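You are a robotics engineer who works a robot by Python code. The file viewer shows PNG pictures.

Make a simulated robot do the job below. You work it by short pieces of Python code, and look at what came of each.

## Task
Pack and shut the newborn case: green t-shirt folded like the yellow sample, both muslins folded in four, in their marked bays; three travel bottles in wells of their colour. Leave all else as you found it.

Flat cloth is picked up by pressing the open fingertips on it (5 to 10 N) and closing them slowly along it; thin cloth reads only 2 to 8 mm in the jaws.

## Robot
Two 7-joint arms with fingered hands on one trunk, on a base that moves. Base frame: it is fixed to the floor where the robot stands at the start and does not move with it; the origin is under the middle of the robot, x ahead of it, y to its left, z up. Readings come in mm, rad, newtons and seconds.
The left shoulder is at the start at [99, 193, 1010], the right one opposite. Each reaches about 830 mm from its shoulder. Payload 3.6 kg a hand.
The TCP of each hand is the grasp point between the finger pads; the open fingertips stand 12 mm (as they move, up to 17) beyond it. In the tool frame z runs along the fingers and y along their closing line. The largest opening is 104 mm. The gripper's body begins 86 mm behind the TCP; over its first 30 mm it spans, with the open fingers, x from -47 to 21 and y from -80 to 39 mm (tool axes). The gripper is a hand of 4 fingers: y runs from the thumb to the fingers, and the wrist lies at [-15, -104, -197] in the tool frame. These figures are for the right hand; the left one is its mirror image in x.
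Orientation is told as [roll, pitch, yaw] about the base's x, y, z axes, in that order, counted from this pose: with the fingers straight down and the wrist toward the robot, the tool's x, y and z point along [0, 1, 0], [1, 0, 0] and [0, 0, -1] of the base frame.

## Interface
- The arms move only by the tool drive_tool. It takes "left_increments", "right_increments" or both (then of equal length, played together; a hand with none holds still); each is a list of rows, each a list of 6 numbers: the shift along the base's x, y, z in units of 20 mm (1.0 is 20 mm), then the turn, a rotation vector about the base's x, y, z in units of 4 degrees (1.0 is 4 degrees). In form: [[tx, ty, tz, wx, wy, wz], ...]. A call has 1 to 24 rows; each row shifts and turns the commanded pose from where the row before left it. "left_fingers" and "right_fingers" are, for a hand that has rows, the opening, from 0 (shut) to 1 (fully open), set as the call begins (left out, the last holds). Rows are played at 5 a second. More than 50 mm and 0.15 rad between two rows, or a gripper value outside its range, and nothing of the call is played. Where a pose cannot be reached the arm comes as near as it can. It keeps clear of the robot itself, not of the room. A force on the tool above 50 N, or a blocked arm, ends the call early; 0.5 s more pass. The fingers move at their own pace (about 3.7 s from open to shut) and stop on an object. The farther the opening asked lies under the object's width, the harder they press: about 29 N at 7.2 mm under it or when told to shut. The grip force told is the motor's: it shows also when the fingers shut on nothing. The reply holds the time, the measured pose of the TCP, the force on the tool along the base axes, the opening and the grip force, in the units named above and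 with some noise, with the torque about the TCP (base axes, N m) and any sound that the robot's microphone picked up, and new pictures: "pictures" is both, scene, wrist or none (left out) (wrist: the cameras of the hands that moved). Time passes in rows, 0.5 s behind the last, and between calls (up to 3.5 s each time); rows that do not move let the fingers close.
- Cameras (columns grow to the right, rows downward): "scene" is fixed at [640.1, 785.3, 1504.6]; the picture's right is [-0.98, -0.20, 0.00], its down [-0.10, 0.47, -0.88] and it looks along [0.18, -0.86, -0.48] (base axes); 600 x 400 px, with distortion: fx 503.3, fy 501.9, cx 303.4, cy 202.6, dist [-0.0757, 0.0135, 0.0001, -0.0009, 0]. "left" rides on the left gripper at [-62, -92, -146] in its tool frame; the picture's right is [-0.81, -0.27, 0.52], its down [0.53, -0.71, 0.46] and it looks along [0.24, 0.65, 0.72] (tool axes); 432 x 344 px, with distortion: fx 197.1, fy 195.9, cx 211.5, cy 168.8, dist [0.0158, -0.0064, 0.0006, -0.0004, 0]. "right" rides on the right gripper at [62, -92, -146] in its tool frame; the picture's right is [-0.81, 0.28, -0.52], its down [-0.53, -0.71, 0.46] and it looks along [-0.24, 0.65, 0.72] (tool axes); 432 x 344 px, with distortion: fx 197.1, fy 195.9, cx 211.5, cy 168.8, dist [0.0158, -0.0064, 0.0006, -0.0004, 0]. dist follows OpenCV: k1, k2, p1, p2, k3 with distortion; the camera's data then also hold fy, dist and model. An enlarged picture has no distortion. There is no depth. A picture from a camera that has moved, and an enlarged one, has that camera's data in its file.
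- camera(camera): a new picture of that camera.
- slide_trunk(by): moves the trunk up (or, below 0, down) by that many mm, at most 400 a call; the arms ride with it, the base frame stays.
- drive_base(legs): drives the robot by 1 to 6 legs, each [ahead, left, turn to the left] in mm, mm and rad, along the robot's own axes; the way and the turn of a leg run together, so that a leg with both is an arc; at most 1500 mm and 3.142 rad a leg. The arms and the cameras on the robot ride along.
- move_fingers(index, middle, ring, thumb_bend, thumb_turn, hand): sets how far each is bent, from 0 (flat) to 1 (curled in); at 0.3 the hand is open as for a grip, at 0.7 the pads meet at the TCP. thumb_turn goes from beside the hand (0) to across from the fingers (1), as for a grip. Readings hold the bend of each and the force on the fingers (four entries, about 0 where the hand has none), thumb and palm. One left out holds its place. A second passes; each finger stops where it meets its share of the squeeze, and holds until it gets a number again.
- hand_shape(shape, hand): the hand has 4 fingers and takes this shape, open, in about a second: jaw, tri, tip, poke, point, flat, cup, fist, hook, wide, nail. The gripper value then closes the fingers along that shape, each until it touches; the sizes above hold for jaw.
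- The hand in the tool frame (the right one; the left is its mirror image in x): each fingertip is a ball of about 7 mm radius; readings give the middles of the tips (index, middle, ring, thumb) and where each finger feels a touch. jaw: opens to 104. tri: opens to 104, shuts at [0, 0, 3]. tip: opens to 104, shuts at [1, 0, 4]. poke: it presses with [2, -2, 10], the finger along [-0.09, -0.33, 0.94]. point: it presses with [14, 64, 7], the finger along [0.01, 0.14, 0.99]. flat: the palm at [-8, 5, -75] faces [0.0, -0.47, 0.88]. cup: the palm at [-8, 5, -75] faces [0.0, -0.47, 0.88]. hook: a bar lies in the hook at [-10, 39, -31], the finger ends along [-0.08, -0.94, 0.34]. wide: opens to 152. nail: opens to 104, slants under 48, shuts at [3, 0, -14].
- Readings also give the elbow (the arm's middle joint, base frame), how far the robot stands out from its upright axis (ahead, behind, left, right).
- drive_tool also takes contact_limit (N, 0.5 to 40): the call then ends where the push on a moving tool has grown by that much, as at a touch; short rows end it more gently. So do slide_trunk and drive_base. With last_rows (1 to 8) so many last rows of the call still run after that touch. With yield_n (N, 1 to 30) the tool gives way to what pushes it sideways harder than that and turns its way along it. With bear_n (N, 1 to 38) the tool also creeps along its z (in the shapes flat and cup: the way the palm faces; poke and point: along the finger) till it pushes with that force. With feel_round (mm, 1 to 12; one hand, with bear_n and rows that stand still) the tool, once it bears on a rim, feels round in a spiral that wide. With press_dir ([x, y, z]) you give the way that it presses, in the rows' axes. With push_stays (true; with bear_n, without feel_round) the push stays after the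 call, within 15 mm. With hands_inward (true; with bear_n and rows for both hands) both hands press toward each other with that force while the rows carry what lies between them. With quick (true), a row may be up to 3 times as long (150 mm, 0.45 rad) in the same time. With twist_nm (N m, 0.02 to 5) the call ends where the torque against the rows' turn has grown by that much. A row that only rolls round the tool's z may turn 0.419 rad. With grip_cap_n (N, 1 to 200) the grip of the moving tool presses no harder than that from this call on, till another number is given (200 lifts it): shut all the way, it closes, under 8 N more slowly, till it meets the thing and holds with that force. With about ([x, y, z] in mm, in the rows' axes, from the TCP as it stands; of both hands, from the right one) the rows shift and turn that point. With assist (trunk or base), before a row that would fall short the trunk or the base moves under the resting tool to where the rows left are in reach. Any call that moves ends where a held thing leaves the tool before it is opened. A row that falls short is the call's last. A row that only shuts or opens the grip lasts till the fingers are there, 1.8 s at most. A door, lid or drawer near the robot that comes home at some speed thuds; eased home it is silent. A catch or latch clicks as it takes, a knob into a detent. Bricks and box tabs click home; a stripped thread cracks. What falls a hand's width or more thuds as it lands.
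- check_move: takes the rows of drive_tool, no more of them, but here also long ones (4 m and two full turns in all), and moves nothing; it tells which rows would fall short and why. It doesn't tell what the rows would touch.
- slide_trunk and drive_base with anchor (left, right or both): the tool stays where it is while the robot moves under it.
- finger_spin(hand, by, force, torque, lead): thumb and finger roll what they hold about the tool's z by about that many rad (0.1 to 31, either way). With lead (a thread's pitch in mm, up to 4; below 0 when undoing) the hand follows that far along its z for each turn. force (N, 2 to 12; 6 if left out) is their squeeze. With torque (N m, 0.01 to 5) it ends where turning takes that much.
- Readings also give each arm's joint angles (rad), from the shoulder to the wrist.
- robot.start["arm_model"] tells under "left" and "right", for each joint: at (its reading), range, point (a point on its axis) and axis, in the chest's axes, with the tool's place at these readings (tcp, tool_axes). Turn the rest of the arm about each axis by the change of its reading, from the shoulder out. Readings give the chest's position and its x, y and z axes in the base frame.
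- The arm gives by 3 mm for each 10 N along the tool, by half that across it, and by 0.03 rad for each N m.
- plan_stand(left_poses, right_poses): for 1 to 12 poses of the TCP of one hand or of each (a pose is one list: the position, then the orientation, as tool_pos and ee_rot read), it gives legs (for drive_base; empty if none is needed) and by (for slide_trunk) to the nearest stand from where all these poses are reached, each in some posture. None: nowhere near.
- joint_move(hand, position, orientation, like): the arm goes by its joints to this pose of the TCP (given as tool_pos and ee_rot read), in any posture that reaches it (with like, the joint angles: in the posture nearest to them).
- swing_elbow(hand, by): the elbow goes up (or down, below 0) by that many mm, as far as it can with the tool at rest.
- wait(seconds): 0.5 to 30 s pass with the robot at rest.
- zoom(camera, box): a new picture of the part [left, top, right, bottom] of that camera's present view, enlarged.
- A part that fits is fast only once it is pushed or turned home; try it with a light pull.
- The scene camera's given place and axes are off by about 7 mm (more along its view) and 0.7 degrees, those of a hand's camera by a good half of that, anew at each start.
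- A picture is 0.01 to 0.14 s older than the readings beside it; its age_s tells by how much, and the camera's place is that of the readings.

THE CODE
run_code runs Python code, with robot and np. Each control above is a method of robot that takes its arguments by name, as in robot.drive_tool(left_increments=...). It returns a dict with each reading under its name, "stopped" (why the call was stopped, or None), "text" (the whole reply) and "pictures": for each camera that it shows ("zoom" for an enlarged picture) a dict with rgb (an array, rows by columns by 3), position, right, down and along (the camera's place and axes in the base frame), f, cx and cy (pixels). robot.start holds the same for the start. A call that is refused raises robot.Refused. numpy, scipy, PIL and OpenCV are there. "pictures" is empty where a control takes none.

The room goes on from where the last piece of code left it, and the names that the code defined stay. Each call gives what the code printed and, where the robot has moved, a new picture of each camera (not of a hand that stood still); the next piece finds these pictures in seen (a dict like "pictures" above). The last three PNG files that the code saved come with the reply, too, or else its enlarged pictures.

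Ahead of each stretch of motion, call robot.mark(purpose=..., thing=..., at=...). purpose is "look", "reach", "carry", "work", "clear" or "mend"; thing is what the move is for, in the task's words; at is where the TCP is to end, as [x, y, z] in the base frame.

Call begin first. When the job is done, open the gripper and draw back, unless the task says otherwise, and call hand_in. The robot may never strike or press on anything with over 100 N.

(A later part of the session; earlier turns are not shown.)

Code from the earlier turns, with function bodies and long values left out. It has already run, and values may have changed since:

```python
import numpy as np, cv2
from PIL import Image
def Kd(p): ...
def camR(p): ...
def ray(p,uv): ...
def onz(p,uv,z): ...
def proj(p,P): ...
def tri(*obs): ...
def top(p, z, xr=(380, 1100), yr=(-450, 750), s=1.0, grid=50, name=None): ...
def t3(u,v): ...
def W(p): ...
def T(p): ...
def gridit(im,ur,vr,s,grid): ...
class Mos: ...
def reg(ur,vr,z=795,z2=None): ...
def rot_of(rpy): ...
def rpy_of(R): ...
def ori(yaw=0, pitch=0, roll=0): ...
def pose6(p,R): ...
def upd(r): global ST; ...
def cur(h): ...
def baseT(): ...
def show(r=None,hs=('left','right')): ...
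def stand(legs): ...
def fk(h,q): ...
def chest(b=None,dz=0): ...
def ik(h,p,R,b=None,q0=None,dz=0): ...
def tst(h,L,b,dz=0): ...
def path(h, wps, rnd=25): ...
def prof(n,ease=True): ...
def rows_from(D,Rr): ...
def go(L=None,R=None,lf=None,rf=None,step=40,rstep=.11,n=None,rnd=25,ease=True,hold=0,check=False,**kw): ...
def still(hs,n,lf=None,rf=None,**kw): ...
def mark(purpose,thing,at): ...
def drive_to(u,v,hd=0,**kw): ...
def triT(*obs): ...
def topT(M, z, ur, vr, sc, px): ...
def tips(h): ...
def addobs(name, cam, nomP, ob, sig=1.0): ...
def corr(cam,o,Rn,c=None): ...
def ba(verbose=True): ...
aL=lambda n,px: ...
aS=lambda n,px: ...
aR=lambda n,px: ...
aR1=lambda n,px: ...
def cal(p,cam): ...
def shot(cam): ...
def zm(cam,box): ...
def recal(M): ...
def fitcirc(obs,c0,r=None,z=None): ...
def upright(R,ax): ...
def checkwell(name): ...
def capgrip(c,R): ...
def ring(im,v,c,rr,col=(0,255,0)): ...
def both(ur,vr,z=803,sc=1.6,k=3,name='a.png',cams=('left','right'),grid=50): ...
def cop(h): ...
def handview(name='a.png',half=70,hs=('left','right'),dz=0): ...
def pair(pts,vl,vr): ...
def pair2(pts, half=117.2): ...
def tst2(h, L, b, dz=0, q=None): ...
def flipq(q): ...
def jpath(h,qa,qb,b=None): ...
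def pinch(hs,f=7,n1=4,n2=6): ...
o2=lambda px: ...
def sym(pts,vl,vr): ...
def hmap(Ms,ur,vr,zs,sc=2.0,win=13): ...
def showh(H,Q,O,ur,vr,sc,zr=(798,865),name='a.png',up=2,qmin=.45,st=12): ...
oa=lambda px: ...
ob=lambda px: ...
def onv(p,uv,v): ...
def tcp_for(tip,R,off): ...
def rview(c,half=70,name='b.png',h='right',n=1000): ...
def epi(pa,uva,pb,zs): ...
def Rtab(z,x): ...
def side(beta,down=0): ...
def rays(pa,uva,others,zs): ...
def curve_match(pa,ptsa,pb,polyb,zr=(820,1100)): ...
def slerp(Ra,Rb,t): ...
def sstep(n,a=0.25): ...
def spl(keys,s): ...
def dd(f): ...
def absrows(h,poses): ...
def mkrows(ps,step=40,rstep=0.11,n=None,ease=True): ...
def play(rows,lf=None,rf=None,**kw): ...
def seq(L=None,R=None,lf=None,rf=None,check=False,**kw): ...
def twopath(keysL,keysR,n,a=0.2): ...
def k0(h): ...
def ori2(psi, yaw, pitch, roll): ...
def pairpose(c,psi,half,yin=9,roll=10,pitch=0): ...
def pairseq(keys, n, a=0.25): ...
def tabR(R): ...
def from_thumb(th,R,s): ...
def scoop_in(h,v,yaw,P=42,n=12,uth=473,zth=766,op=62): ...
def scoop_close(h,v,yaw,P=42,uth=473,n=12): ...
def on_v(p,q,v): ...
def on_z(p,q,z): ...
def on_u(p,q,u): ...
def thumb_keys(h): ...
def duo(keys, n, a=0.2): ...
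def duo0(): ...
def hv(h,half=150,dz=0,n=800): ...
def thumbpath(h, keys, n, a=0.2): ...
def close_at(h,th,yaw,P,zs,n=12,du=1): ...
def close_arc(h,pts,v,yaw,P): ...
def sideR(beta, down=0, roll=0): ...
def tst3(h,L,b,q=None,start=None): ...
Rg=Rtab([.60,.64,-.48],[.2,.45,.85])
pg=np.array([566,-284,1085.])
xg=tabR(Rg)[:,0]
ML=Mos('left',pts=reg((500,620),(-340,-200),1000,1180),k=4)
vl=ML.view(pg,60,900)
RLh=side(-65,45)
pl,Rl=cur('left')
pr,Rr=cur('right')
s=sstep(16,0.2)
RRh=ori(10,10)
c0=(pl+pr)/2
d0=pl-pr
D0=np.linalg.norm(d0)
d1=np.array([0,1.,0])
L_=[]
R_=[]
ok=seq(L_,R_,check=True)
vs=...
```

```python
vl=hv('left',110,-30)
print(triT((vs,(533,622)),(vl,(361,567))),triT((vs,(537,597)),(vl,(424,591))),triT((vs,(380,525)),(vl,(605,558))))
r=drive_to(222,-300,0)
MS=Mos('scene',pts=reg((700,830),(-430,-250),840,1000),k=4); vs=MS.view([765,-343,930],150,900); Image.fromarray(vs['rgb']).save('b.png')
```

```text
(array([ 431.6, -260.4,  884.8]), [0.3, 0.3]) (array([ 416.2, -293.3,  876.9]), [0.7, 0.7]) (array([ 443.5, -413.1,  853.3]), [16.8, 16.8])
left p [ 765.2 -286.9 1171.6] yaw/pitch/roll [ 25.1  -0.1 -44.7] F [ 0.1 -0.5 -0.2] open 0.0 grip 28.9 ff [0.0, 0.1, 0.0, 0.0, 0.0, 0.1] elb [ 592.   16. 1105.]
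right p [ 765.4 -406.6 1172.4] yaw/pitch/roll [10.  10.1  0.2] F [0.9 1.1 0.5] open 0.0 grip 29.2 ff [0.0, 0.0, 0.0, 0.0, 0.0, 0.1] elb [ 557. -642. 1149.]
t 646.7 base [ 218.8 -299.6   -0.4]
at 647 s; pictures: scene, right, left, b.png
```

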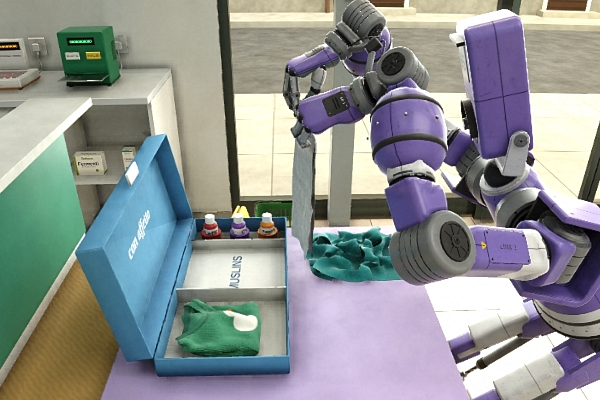

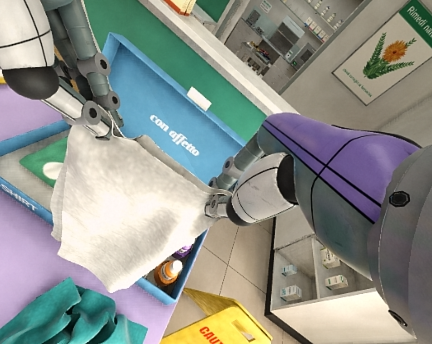

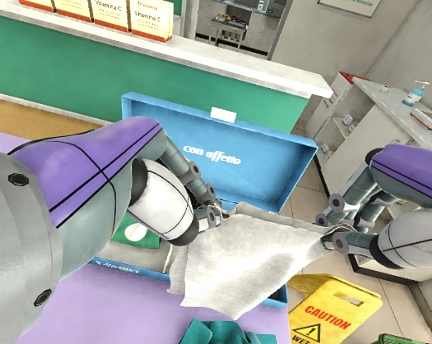

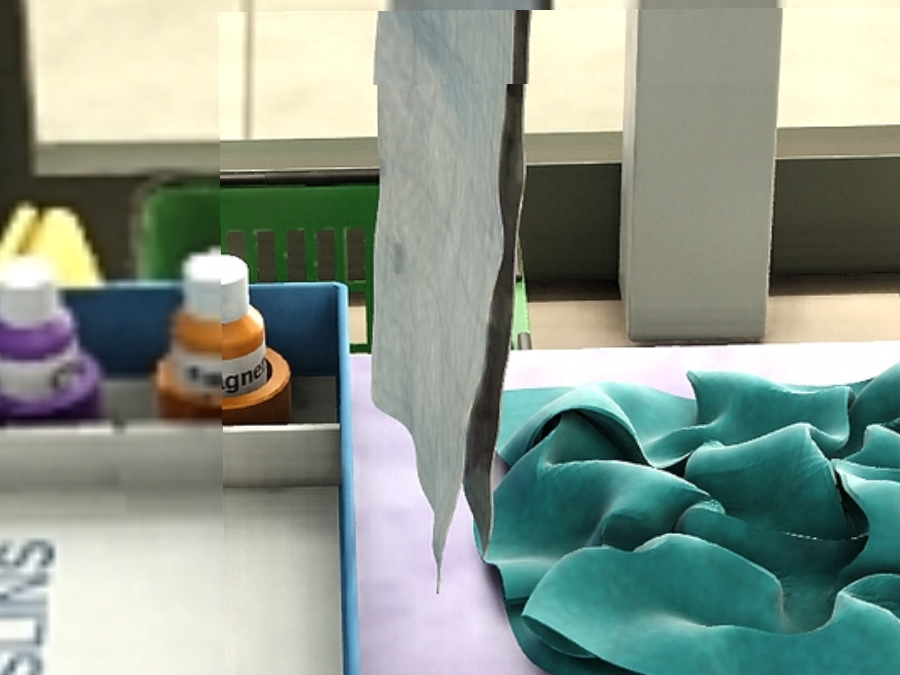

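```python
pl,Rl=cur('left'); pr,Rr=cur('right'); s=sstep(24,0.15); c0=(pl+pr)/2
K=spl([[0,*c0,0,10],[.2,772,-352,1108,0,8],[.35,802,-354,1066,0,8],[.53,862,-352,1024,.2,10],[.72,930,-347,985,.5,13],[.88,990,-343,958,.8,16],[1,1030,-341,942,1,18]],s)
RLe=side(-58,45)
L_=[(k[:3]+[0,60,0],slerp(Rl,RLe,float(np.clip(k[3],0,1)))) for k in K]; R_=[(k[:3]-[0,60,0],ori(10,k[4])) for k in K]
ok=seq(L_,R_,check=True)
if ok:
    mark('work','white muslin',[1030,-341,942])
    r=seq(L_,R_)
    MS=Mos('scene',pts=reg((760,1050),(-450,-250),800,950),k=4); vs=MS.view([900,-343,850],170,900); Image.fromarray(vs['rgb']).save('b.png')
    Ms=both((780,1040),(-460,-235),z=806,sc=3,k=3,name='a.png')
```

```text
left 24 max step 20.3 max rot 0.011
right 24 max step 20.3 max rot 0.016
every row is in reach
left p [1028.5 -281.1  942.1] yaw/pitch/roll [ 31.9   0.4 -45.1] F [ 0.  -0.3  0.1] open 0.0 grip 29.3 ff [0.0, 0.0, 0.0, 0.0, 0.0, 0.0] elb [629. -53. 991.]
right p [1029.8 -401.   941.8] yaw/pitch/roll [10.  17.9  0. ] F [0.9 0.6 1.1] open 0.0 grip 28.9 ff [0.0, 0.0, 0.1, 0.0, 0.0, 0.0] elb [ 623. -567. 1023.]
t 655.3 base [ 219.2 -299.6   -0.4]
  > left joints allow a turn about the tool's z of: [0.698, -0.698]
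  > right joints allow a turn about the tool's z of: [1.047, -0.524]
at 655 s; pictures: scene, right, left, b.png, a.png
```

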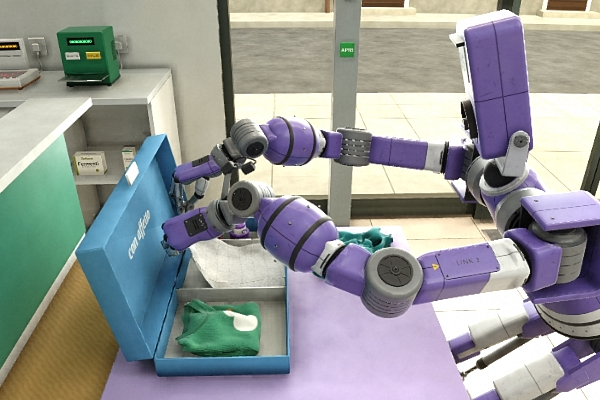

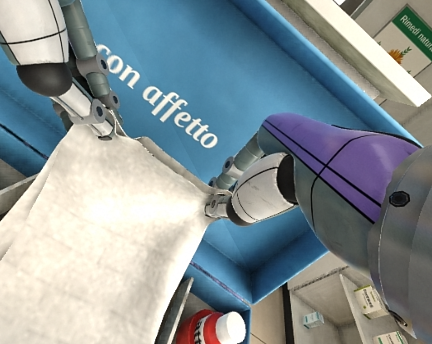

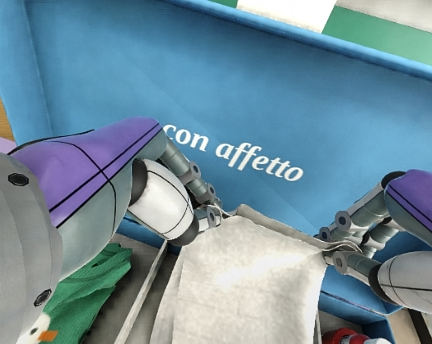

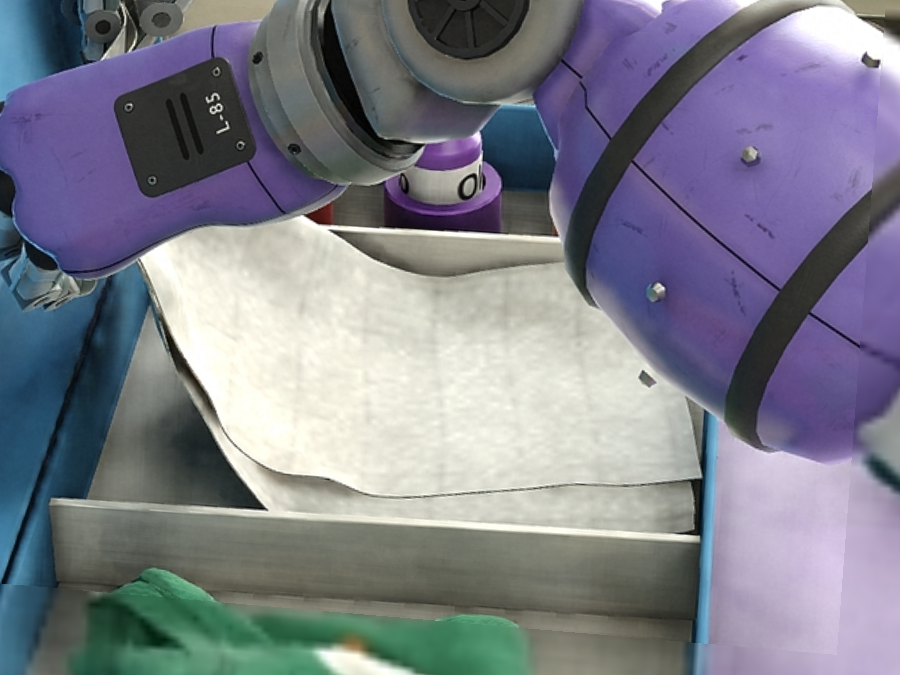

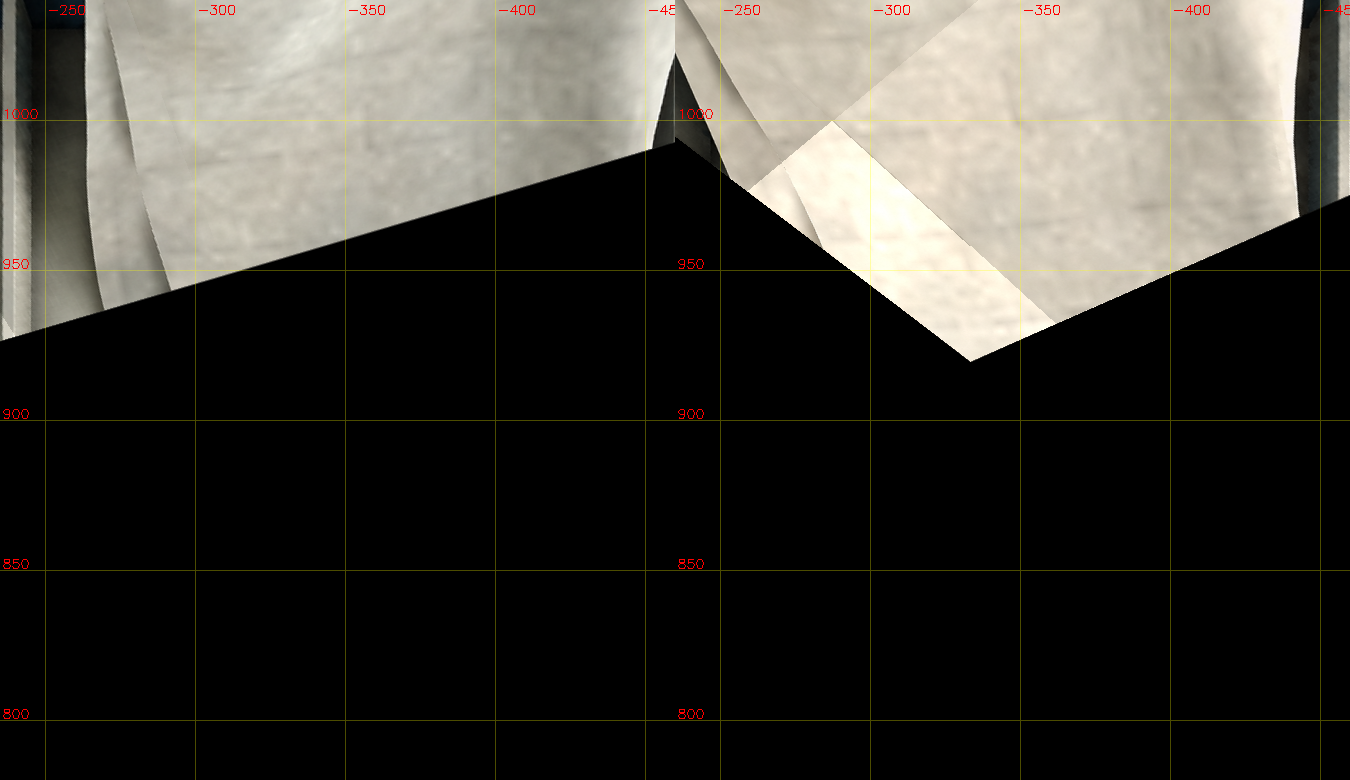

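```python
for px in [(693,530),(700,478),(600,484),(400,497),(560,263),(440,277)]: print(px,on_z(vs,px,807).round(0))
pl,Rl=cur('left'); pr,Rr=cur('right')
mark('work','white muslin',[1044,-339,941])
Lp=[(pl+np.array([15,2,-1])*t,Rl) for t in sstep(3)]; Rp=[(pr+np.array([15,2,-1])*t,Rr) for t in sstep(3)]
if seq(Lp,Rp,check=True):
    r=seq(Lp,Rp)
    MS=Mos('scene',pts=reg((760,1050),(-450,-250),800,950),k=4); vs=MS.view([900,-343,850],170,900); Image.fromarray(vs['rgb']).save('b.png')
```

```text
(693, 530) [ 805. -289.  807.]
(700, 478) [ 803. -321.  807.]
(600, 484) [ 841. -314.  807.]
(400, 497) [ 915. -299.  807.]
(560, 263) [ 865. -464.  807.]
(440, 277) [ 914. -449.  807.]
left 3 max step 6.4 max rot 0.0
right 3 max step 6.4 max rot 0.0
every row is in reach
left p [1043.5 -278.5  941.3] yaw/pitch/roll [ 31.9   0.3 -45.1] F [ 0.1 -0.4  0.3] open 0.0 grip 29.0 ff [0.0, 0.0, 0.0, 0.0, 0.1, 0.0] elb [632. -67. 996.]
right p [1044.4 -399.1  940.8] yaw/pitch/roll [10.  17.8  0.1] F [1.1 1.3 1.1] open 0.0 grip 29.5 ff [0.0, 0.0, 0.1, 0.0, 0.0, 0.1] elb [ 628. -545. 1028.]
t 656.3 base [ 219.2 -299.6   -0.4]
  > left joints allow a turn about the tool's z of: [0.698, -0.524]
  > right joints allow a turn about the tool's z of: [0.698, -0.349]
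at 656 s; pictures: scene, right, left, b.png
```

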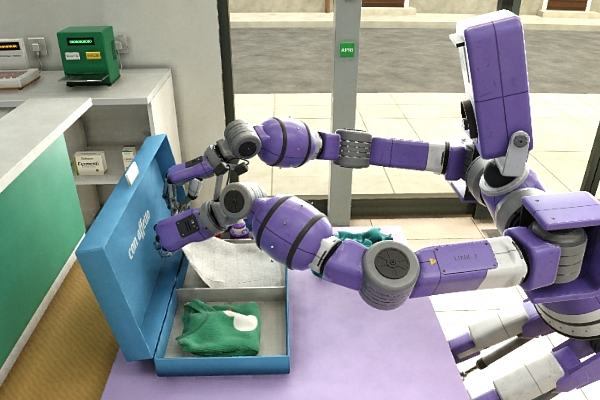

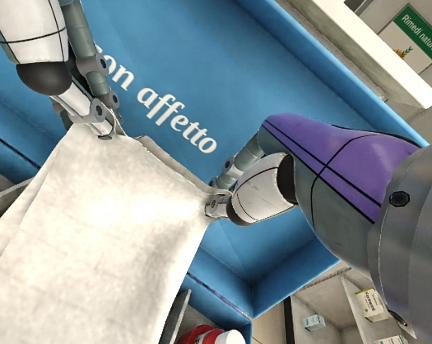

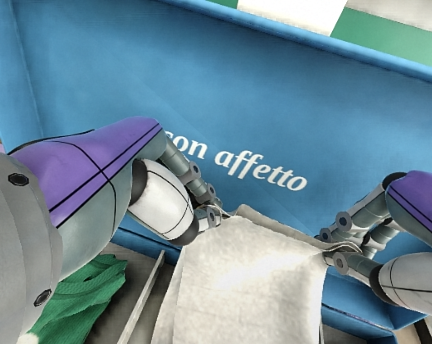

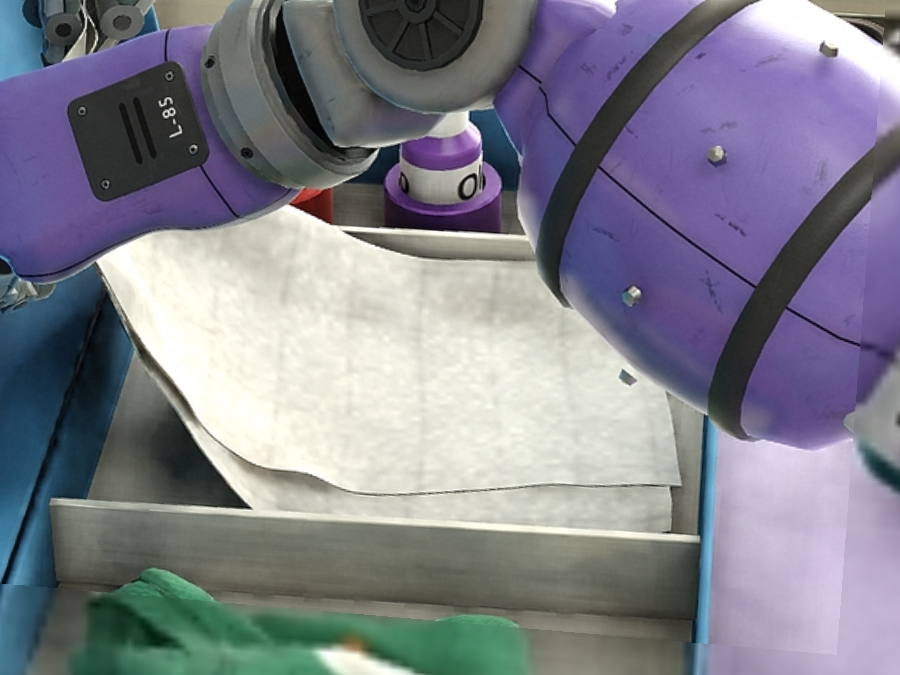

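```python
pl,Rl=cur('left'); pr,Rr=cur('right'); s=sstep(22,0.15); c0=(pl+pr)/2
K=spl([[0,*c0,0,18,0,0],[.16,1005,-344,950,.08,16,0,0],[.34,960,-350,945,.25,12,0,0],[.58,900,-356,915,.55,8,-2,-1],[.77,866,-359,878,.8,4,-4,-4],[.9,846,-360,852,.95,1,-6,-8],[1,833,-360,836,1,0,-6,-10]],s)
RLe=ori(-80,24)
L_=[(k[:3]+[k[5]/2,59,k[6]/2],slerp(Rl,RLe,float(np.clip(k[3],0,1)))) for k in K]; R_=[(k[:3]-[k[5]/2,59,k[6]/2],ori(9,k[4])) for k in K]
print(L_[-1][0],R_[-1][0])
ok=seq(L_,R_,check=True)
if ok:
    mark('work','white muslin',[833,-360,836])
    r=seq(L_,R_)
    MS=Mos('scene',pts=reg((760,1050),(-450,-250),800,950),k=4); vs=MS.view([900,-343,830],150,900); Image.fromarray(vs['rgb']).save('b.png')
    Ms=both((780,1040),(-460,-235),z=810,sc=3,k=3,name='a.png')
    handview('c.png',half=110)
```

```text
[ 830. -301.  831.] [ 836. -419.  841.]
left 22 max step 15.7 max rot 0.134
right 22 max step 15.1 max rot 0.023
every row is in reach
left p [ 829.5 -303.6  833.1] yaw/pitch/roll [-79.8  24.5  -0.1] F [ 0.8 -7.5  2.8] open 0.0 grip 29.3 ff [0.0, 0.1, 0.0, 0.1, 0.0, 0.1] elb [582.  39. 915.]
right p [ 835.4 -415.9  840.9] yaw/pitch/roll [9.1 0.5 0.2] F [ 0.2  8.  -2.2] open 0.0 grip 28.8 ff [0.0, 0.0, 0.1, 0.0, 0.1, 0.1] elb [ 569. -680.  981.]
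t 661.1 base [ 219.2 -299.6   -0.4]
  > left joints allow a turn about the tool's z of: [1.222, -4.014]
  > right joints allow a turn about the tool's z of: [2.443, -2.094]
at 661 s; pictures: scene, right, left, b.png, a.png, c.png
```

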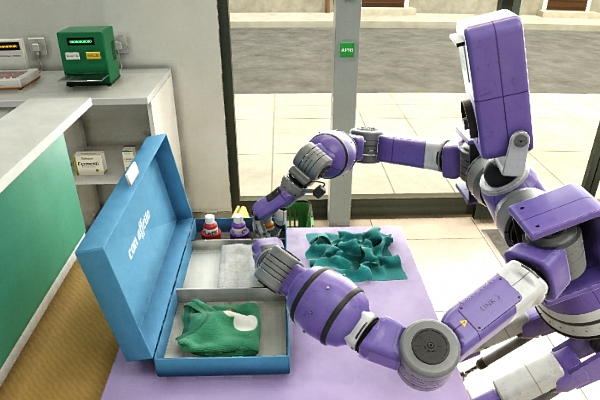

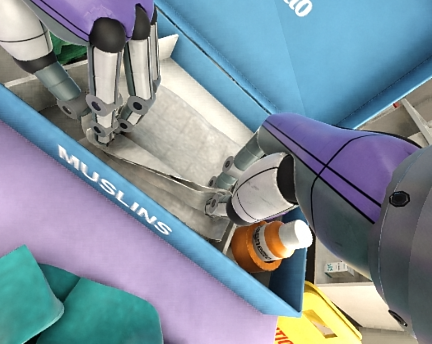

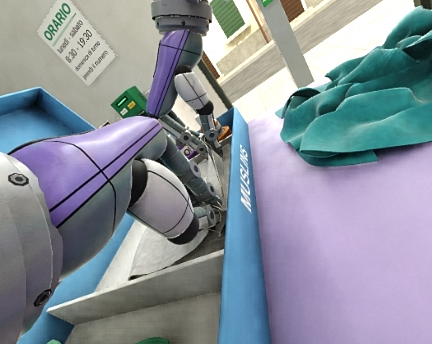

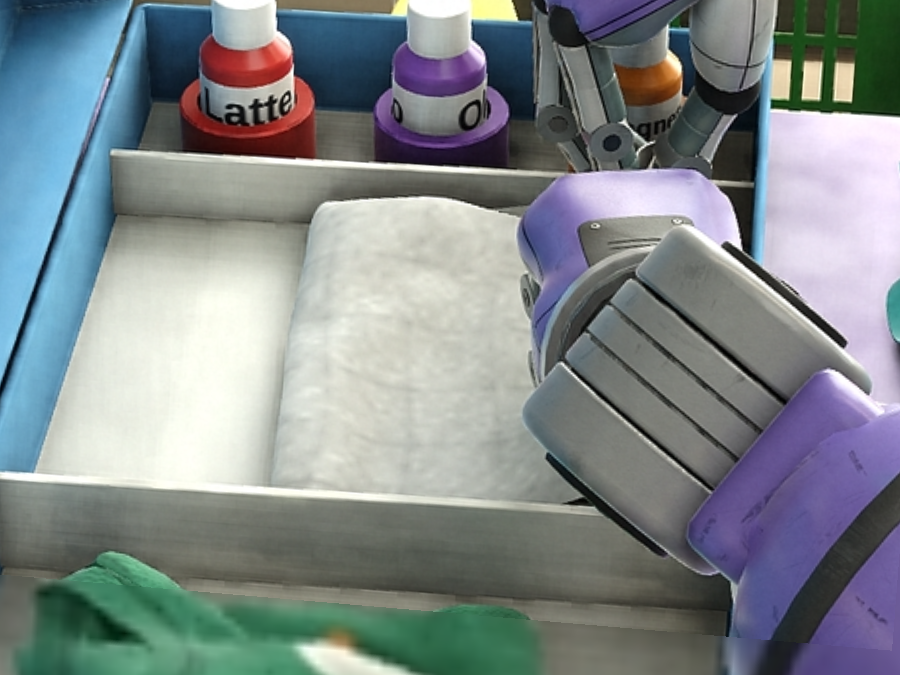

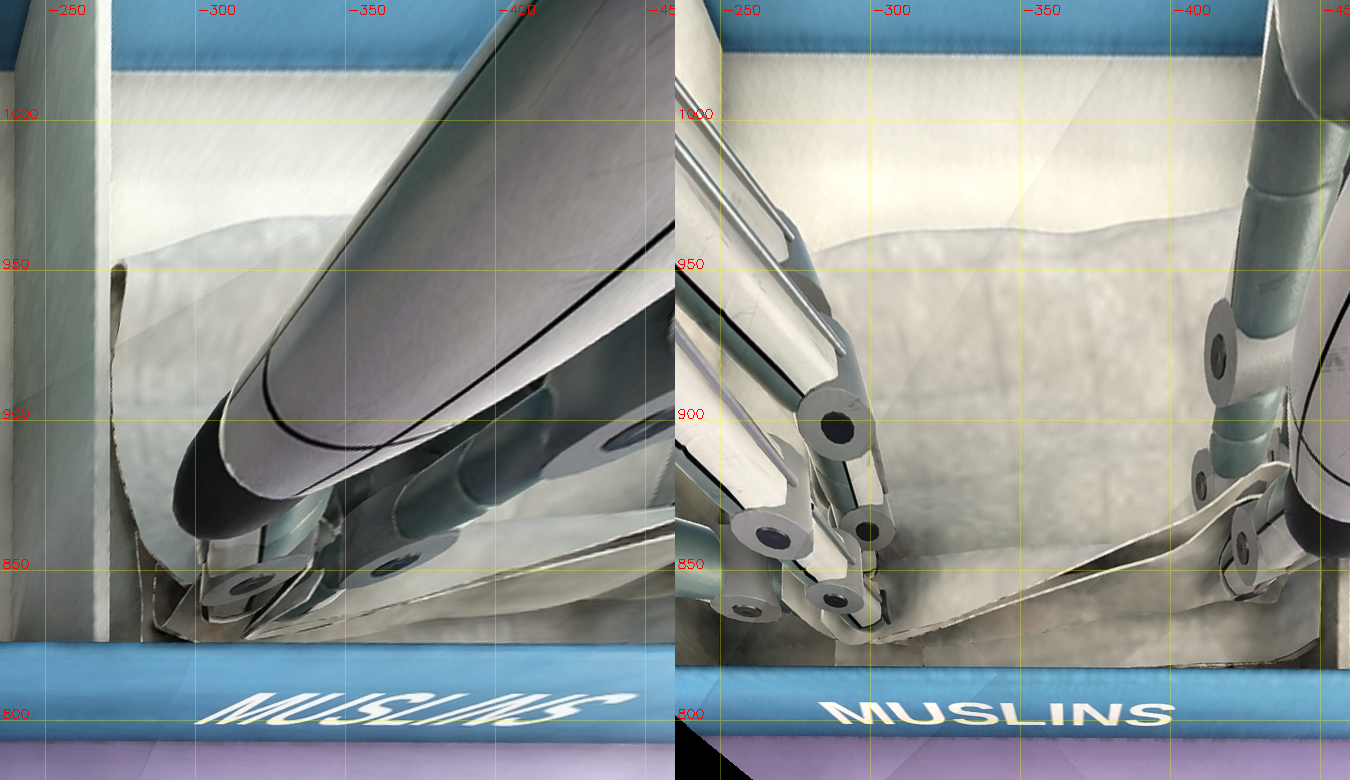

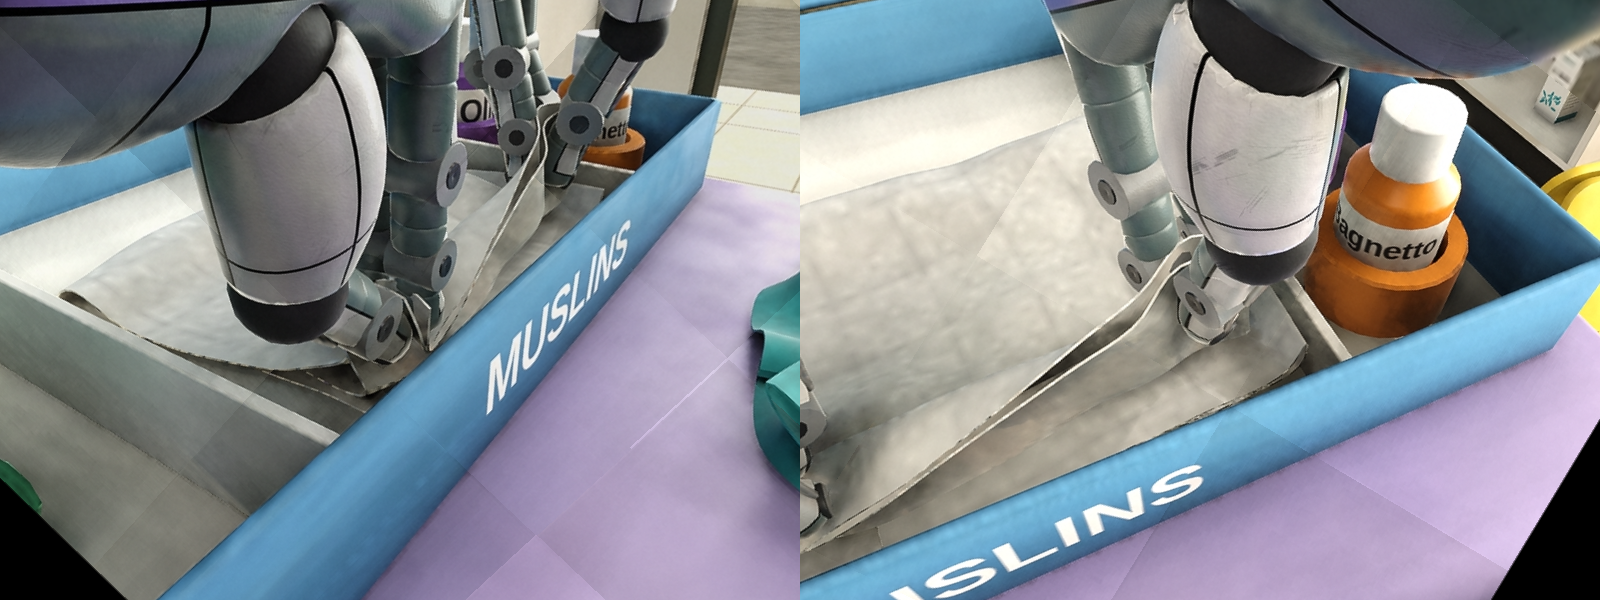

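```python
kl,kr=k0('left'),k0('right')
KL=[kl,[.12,829,-307,833,-80,24,0],[.3,829,-305,834,-80,23,0],[.45,830,-293,846,-79,21,0],[.7,830,-270,895,-66,18,0],[1,815,-235,960,-40,15,0]]
KR=[kr,[.12,835,-414,840,9,0,0],[.3,833,-414,840,9,0,0],[.45,831,-414,854,9,0,0],[.7,826,-415,905,12,4,0],[1,805,-440,965,18,10,0]]
L_,R_=twopath(KL,KR,16,a=0.1)
ok=seq(L_,R_,check=True)
if ok:
    mark('clear','white muslin',[815,-235,960])
    r=seq(L_,R_,lf=26,rf=24)
    MS=Mos('scene',pts=reg((760,1050),(-450,-250),800,950),k=4); vs=MS.view([900,-343,830],150,900); Image.fromarray(vs['rgb']).save('b.png')
    Ms=both((780,1040),(-460,-235),z=810,sc=3,k=4,name='a.png')
```

```text
left 16 max step 17.5 max rot 0.109
right 16 max step 16.2 max rot 0.035
every row is in reach
left p [ 815.6 -232.   957.9] yaw/pitch/roll [-40.   14.4   0.2] F [0.2 0.1 0.1] open 26.2 grip 0.1 ff [0.1, 0.1, 0.1, 0.0, 0.0, 0.1] elb [ 558.   97. 1016.]
right p [ 805.1 -442.3  965.6] yaw/pitch/roll [18.   9.7 -0.2] F [0.8 0.6 0.7] open 24.3 grip 0.0 ff [0.0, 0.0, 0.0, 0.1, 0.0, 0.0] elb [ 536. -719. 1023.]
t 665.4 base [ 219.2 -299.6   -0.4]
  > left joints allow a turn about the tool's z of: [2.793, -2.967]
  > right joints allow a turn about the tool's z of: [2.793, -2.967]
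at 665 s; pictures: scene, right, left, b.png, a.png
```

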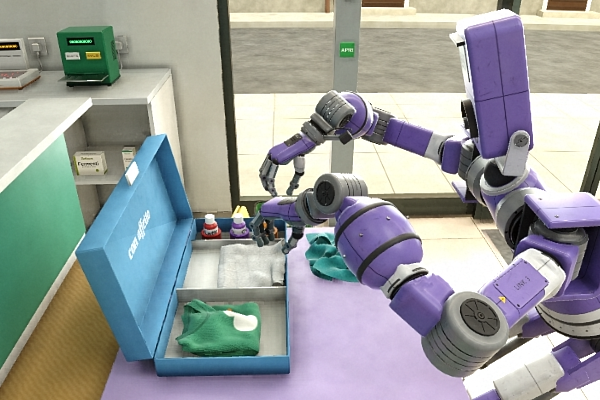

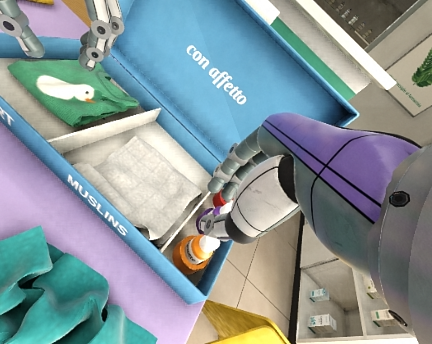

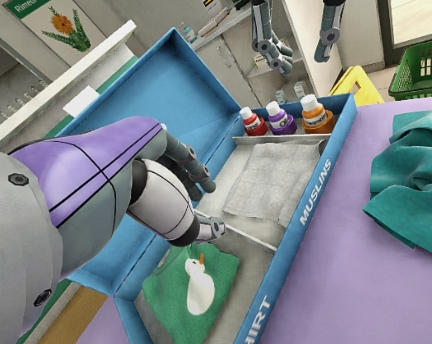

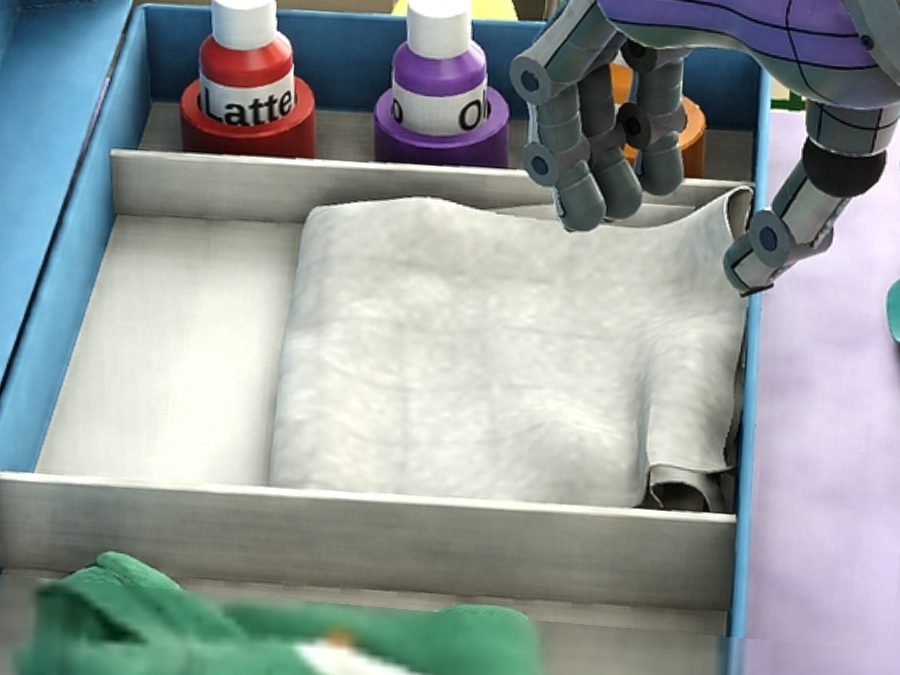

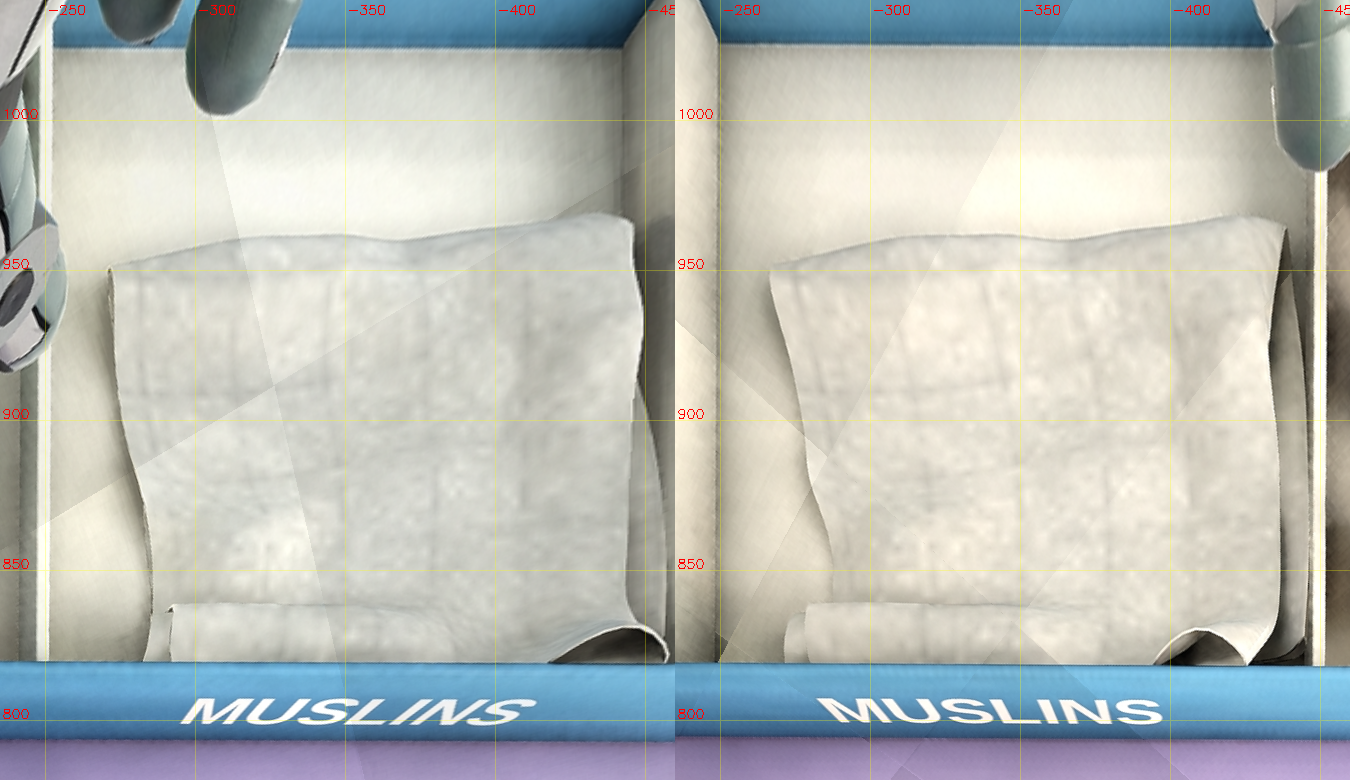

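```python
mark('work','white muslin',[905,-355,822])
RL,RR=ori(-14,0),ori(10,0)
r=go(L=[([868,-285,885],RL),([880,-301,832],RL)],R=[([866,-412,890],RR),([880,-409,832],RR)],step=26)
if not r['stopped']:
    r=still(['left','right'],5,bear_n=2.5); print(cop('left'),cop('right'))
```

```text
left p [ 879.8 -301.1  831.8] yaw/pitch/roll [-14.1   0.1  -0.1] F [ 0.1  0.1 -0.2] open 26.2 grip 0.1 ff [0.0, 0.1, 0.0, 0.0, 0.1, 0.0] elb [622. -22. 991.]
right p [ 880.5 -408.8  831.3] yaw/pitch/roll [10.1  0.1  0.1] F [0.3 0.2 0.3] open 24.3 grip 0.1 ff [0.0, 0.0, 0.1, 0.0, 0.1, 0.1] elb [ 587. -652.  976.]
t 667.4 base [ 219.2 -299.6   -0.4]
  > left joints allow a turn about the tool's z of: [1.396, -0.349]
  > right joints allow a turn about the tool's z of: [0.349, -1.571]
left p [ 879.9 -301.3  826. ] yaw/pitch/roll [-14.1   0.1  -0.1] F [0.5 0.2 0.1] open 26.2 grip 0.0 ff [0.1, 0.0, 0.0, 0.0, 0.0, 0.0] elb [622. -22. 988.]
right p [ 880.5 -409.3  827.3] yaw/pitch/roll [10.1  0.2  0.1] F [0.2 0.7 0.4] open 24.3 grip 0.1 ff [0.0, 0.1, 0.0, 0.1, 0.0, 0.1] elb [ 586. -652.  974.]
t 668.7 base [ 219.2 -299.6   -0.4]
  > left joints allow a turn about the tool's z of: [1.396, -0.349]
  > right joints allow a turn about the tool's z of: [0.349, -1.571]
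[nan nan] [nan nan]
at 669 s; pictures: scene, right, left
```

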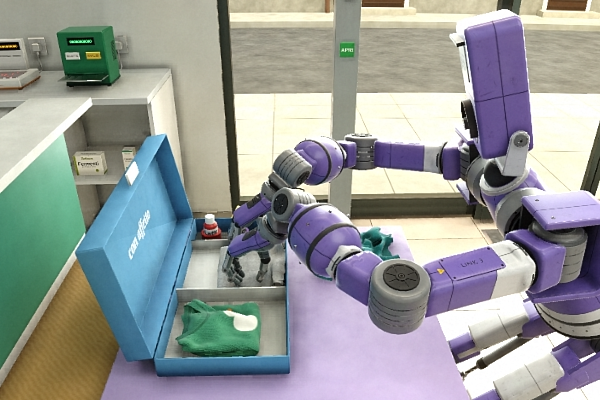

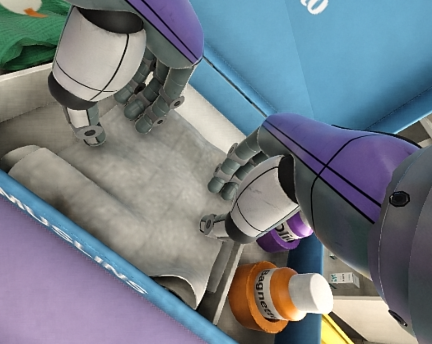

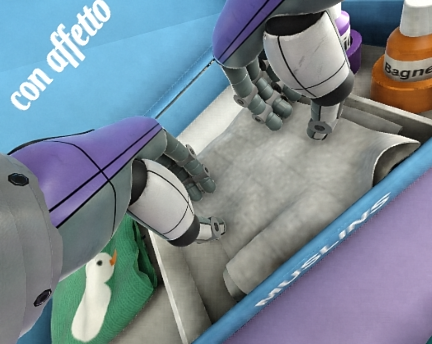

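```python
pl,_=cur('left'); pr,_=cur('right')
r=seq([(np.array([880,-301,z]),RL) for z in (822,819.5)],[(np.array([880,-409,z]),RR) for z in (822,819.5)])
pl,_=cur('left'); pr,_=cur('right')
ds=[0,0,2,6,11,16,20,22]
r=seq([(pl+[d,0,0],RL) for d in ds],[(pr+[d,0,0],RR) for d in ds],bear_n=2)
handview('c.png',half=110)
```

```text
left p [ 879.8 -301.1  819.8] yaw/pitch/roll [-14.1   0.1  -0.1] F [ 0.7  0.2 -0.2] open 26.2 grip 0.0 ff [0.1, 0.0, 0.1, 0.0, 0.0, 0.0] elb [622. -22. 985.]
right p [ 879.3 -409.6  819.5] yaw/pitch/roll [10.1 -0.4 -0.3] F [0.1 0.5 0.7] open 24.3 grip 0.0 ff [0.0, 0.0, 0.0, 0.0, 0.0, 0.0] elb [ 586. -651.  971.]
t 669.4 base [ 219.2 -299.6   -0.4]
  > left joints allow a turn about the tool's z of: [1.396, -0.349]
  > right joints allow a turn about the tool's z of: [0.349, -1.571]
left p [ 901.  -301.7  817.4] yaw/pitch/roll [-13.6  -0.3  -0.3] F [-1.2  0.4  2.7] open 26.6 grip 0.1 ff [0.1, 0.0, 0.1, 0.0, 0.0, 0.0] elb [625. -37. 984.]
right p [ 901.  -409.   818.3] yaw/pitch/roll [9.6 0.2 0.1] F [-0.3  0.3  0.9] open 25.8 grip 0.1 ff [0.1, 0.1, 0.0, 0.0, 0.0, 0.2] elb [ 593. -639.  970.]
t 671.6 base [ 219.2 -299.6   -0.4]
  > left joints allow a turn about the tool's z of: [1.222, -0.349]
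  > right joints allow a turn about the tool's z of: [0.349, -1.396]
at 672 s; pictures: scene, right, left, c.png
```

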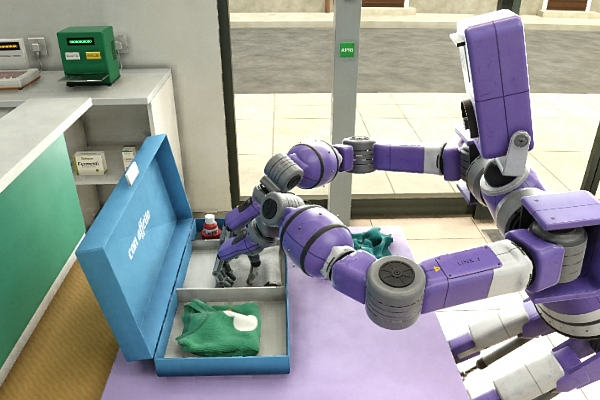

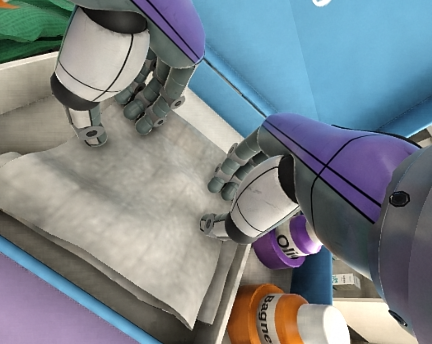

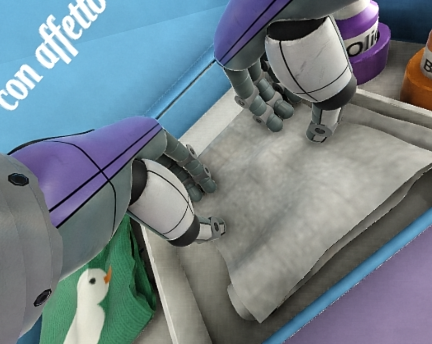

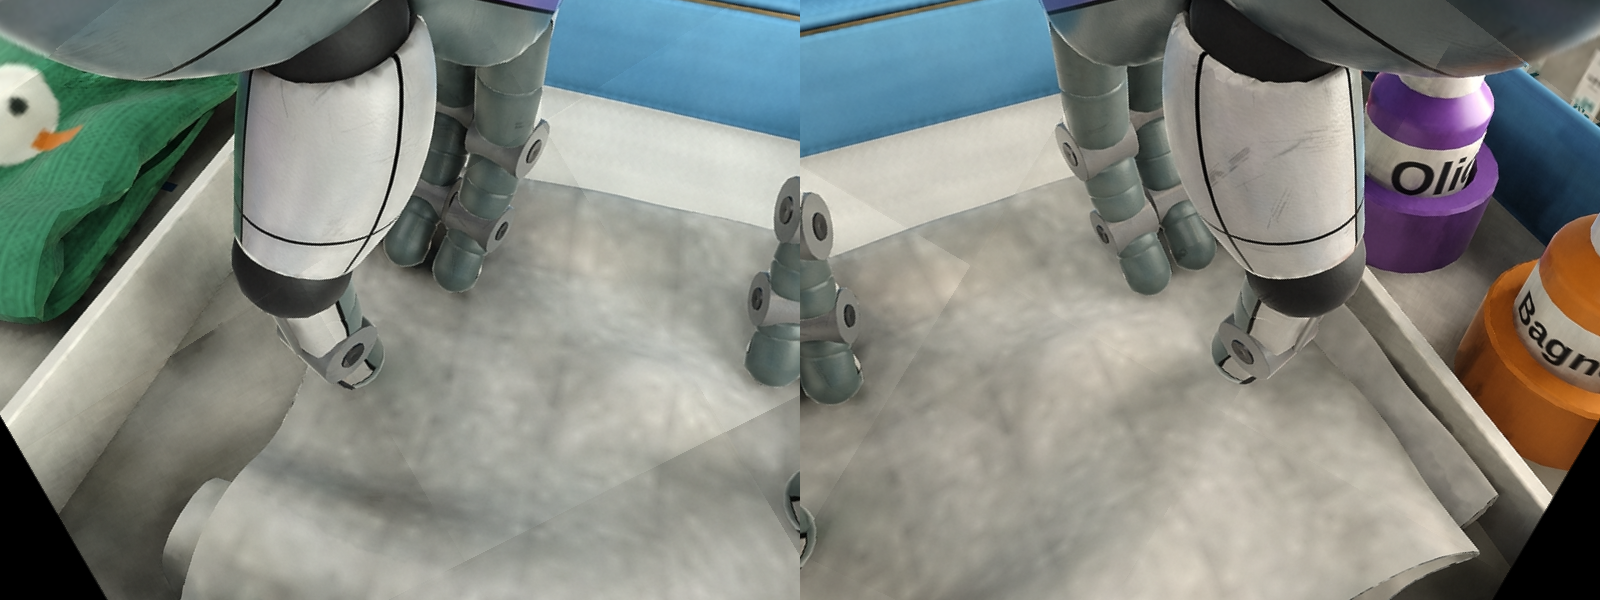

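```python
pl,_=cur('left'); pr,_=cur('right')
mark('clear','white muslin',[830,-330,960])
r=go(L=[(pl+[0,0,35],RL),([830,-222,960],ori(-15,-5))],R=[(pr+[0,0,75],RR),([830,-420,965],ori(15,-5))],lf=50,rf=50,step=28)
Ms=both((780,1040),(-460,-235),z=810,sc=3,k=4,name='a.png')
MS=Mos('scene',pts=reg((760,1050),(-450,-250),800,950),k=4); vs=MS.view([900,-343,830],150,900); Image.fromarray(vs['rgb']).save('b.png')
```

```text
left p [ 830.5 -221.   959.1] yaw/pitch/roll [-15.   -5.    0.1] F [ 0.1  0.4 -0.3] open 49.8 grip 0.1 ff [0.1, 0.0, 0.0, 0.0, 0.1, 0.0] elb [ 599.   33. 1050.]
right p [ 830.3 -420.   964.6] yaw/pitch/roll [14.8 -4.8  0.1] F [ 0.2  0.6 -0.4] open 50.2 grip 0.1 ff [0.1, 0.0, 0.0, 0.0, 0.1, 0.0] elb [ 585. -657. 1040.]
t 674.3 base [ 219.2 -299.6   -0.4]
  > left joints allow a turn about the tool's z of: [1.745, -1.92]
  > right joints allow a turn about the tool's z of: [2.094, -1.571]
at 674 s; pictures: scene, right, left, a.png, b.png
```

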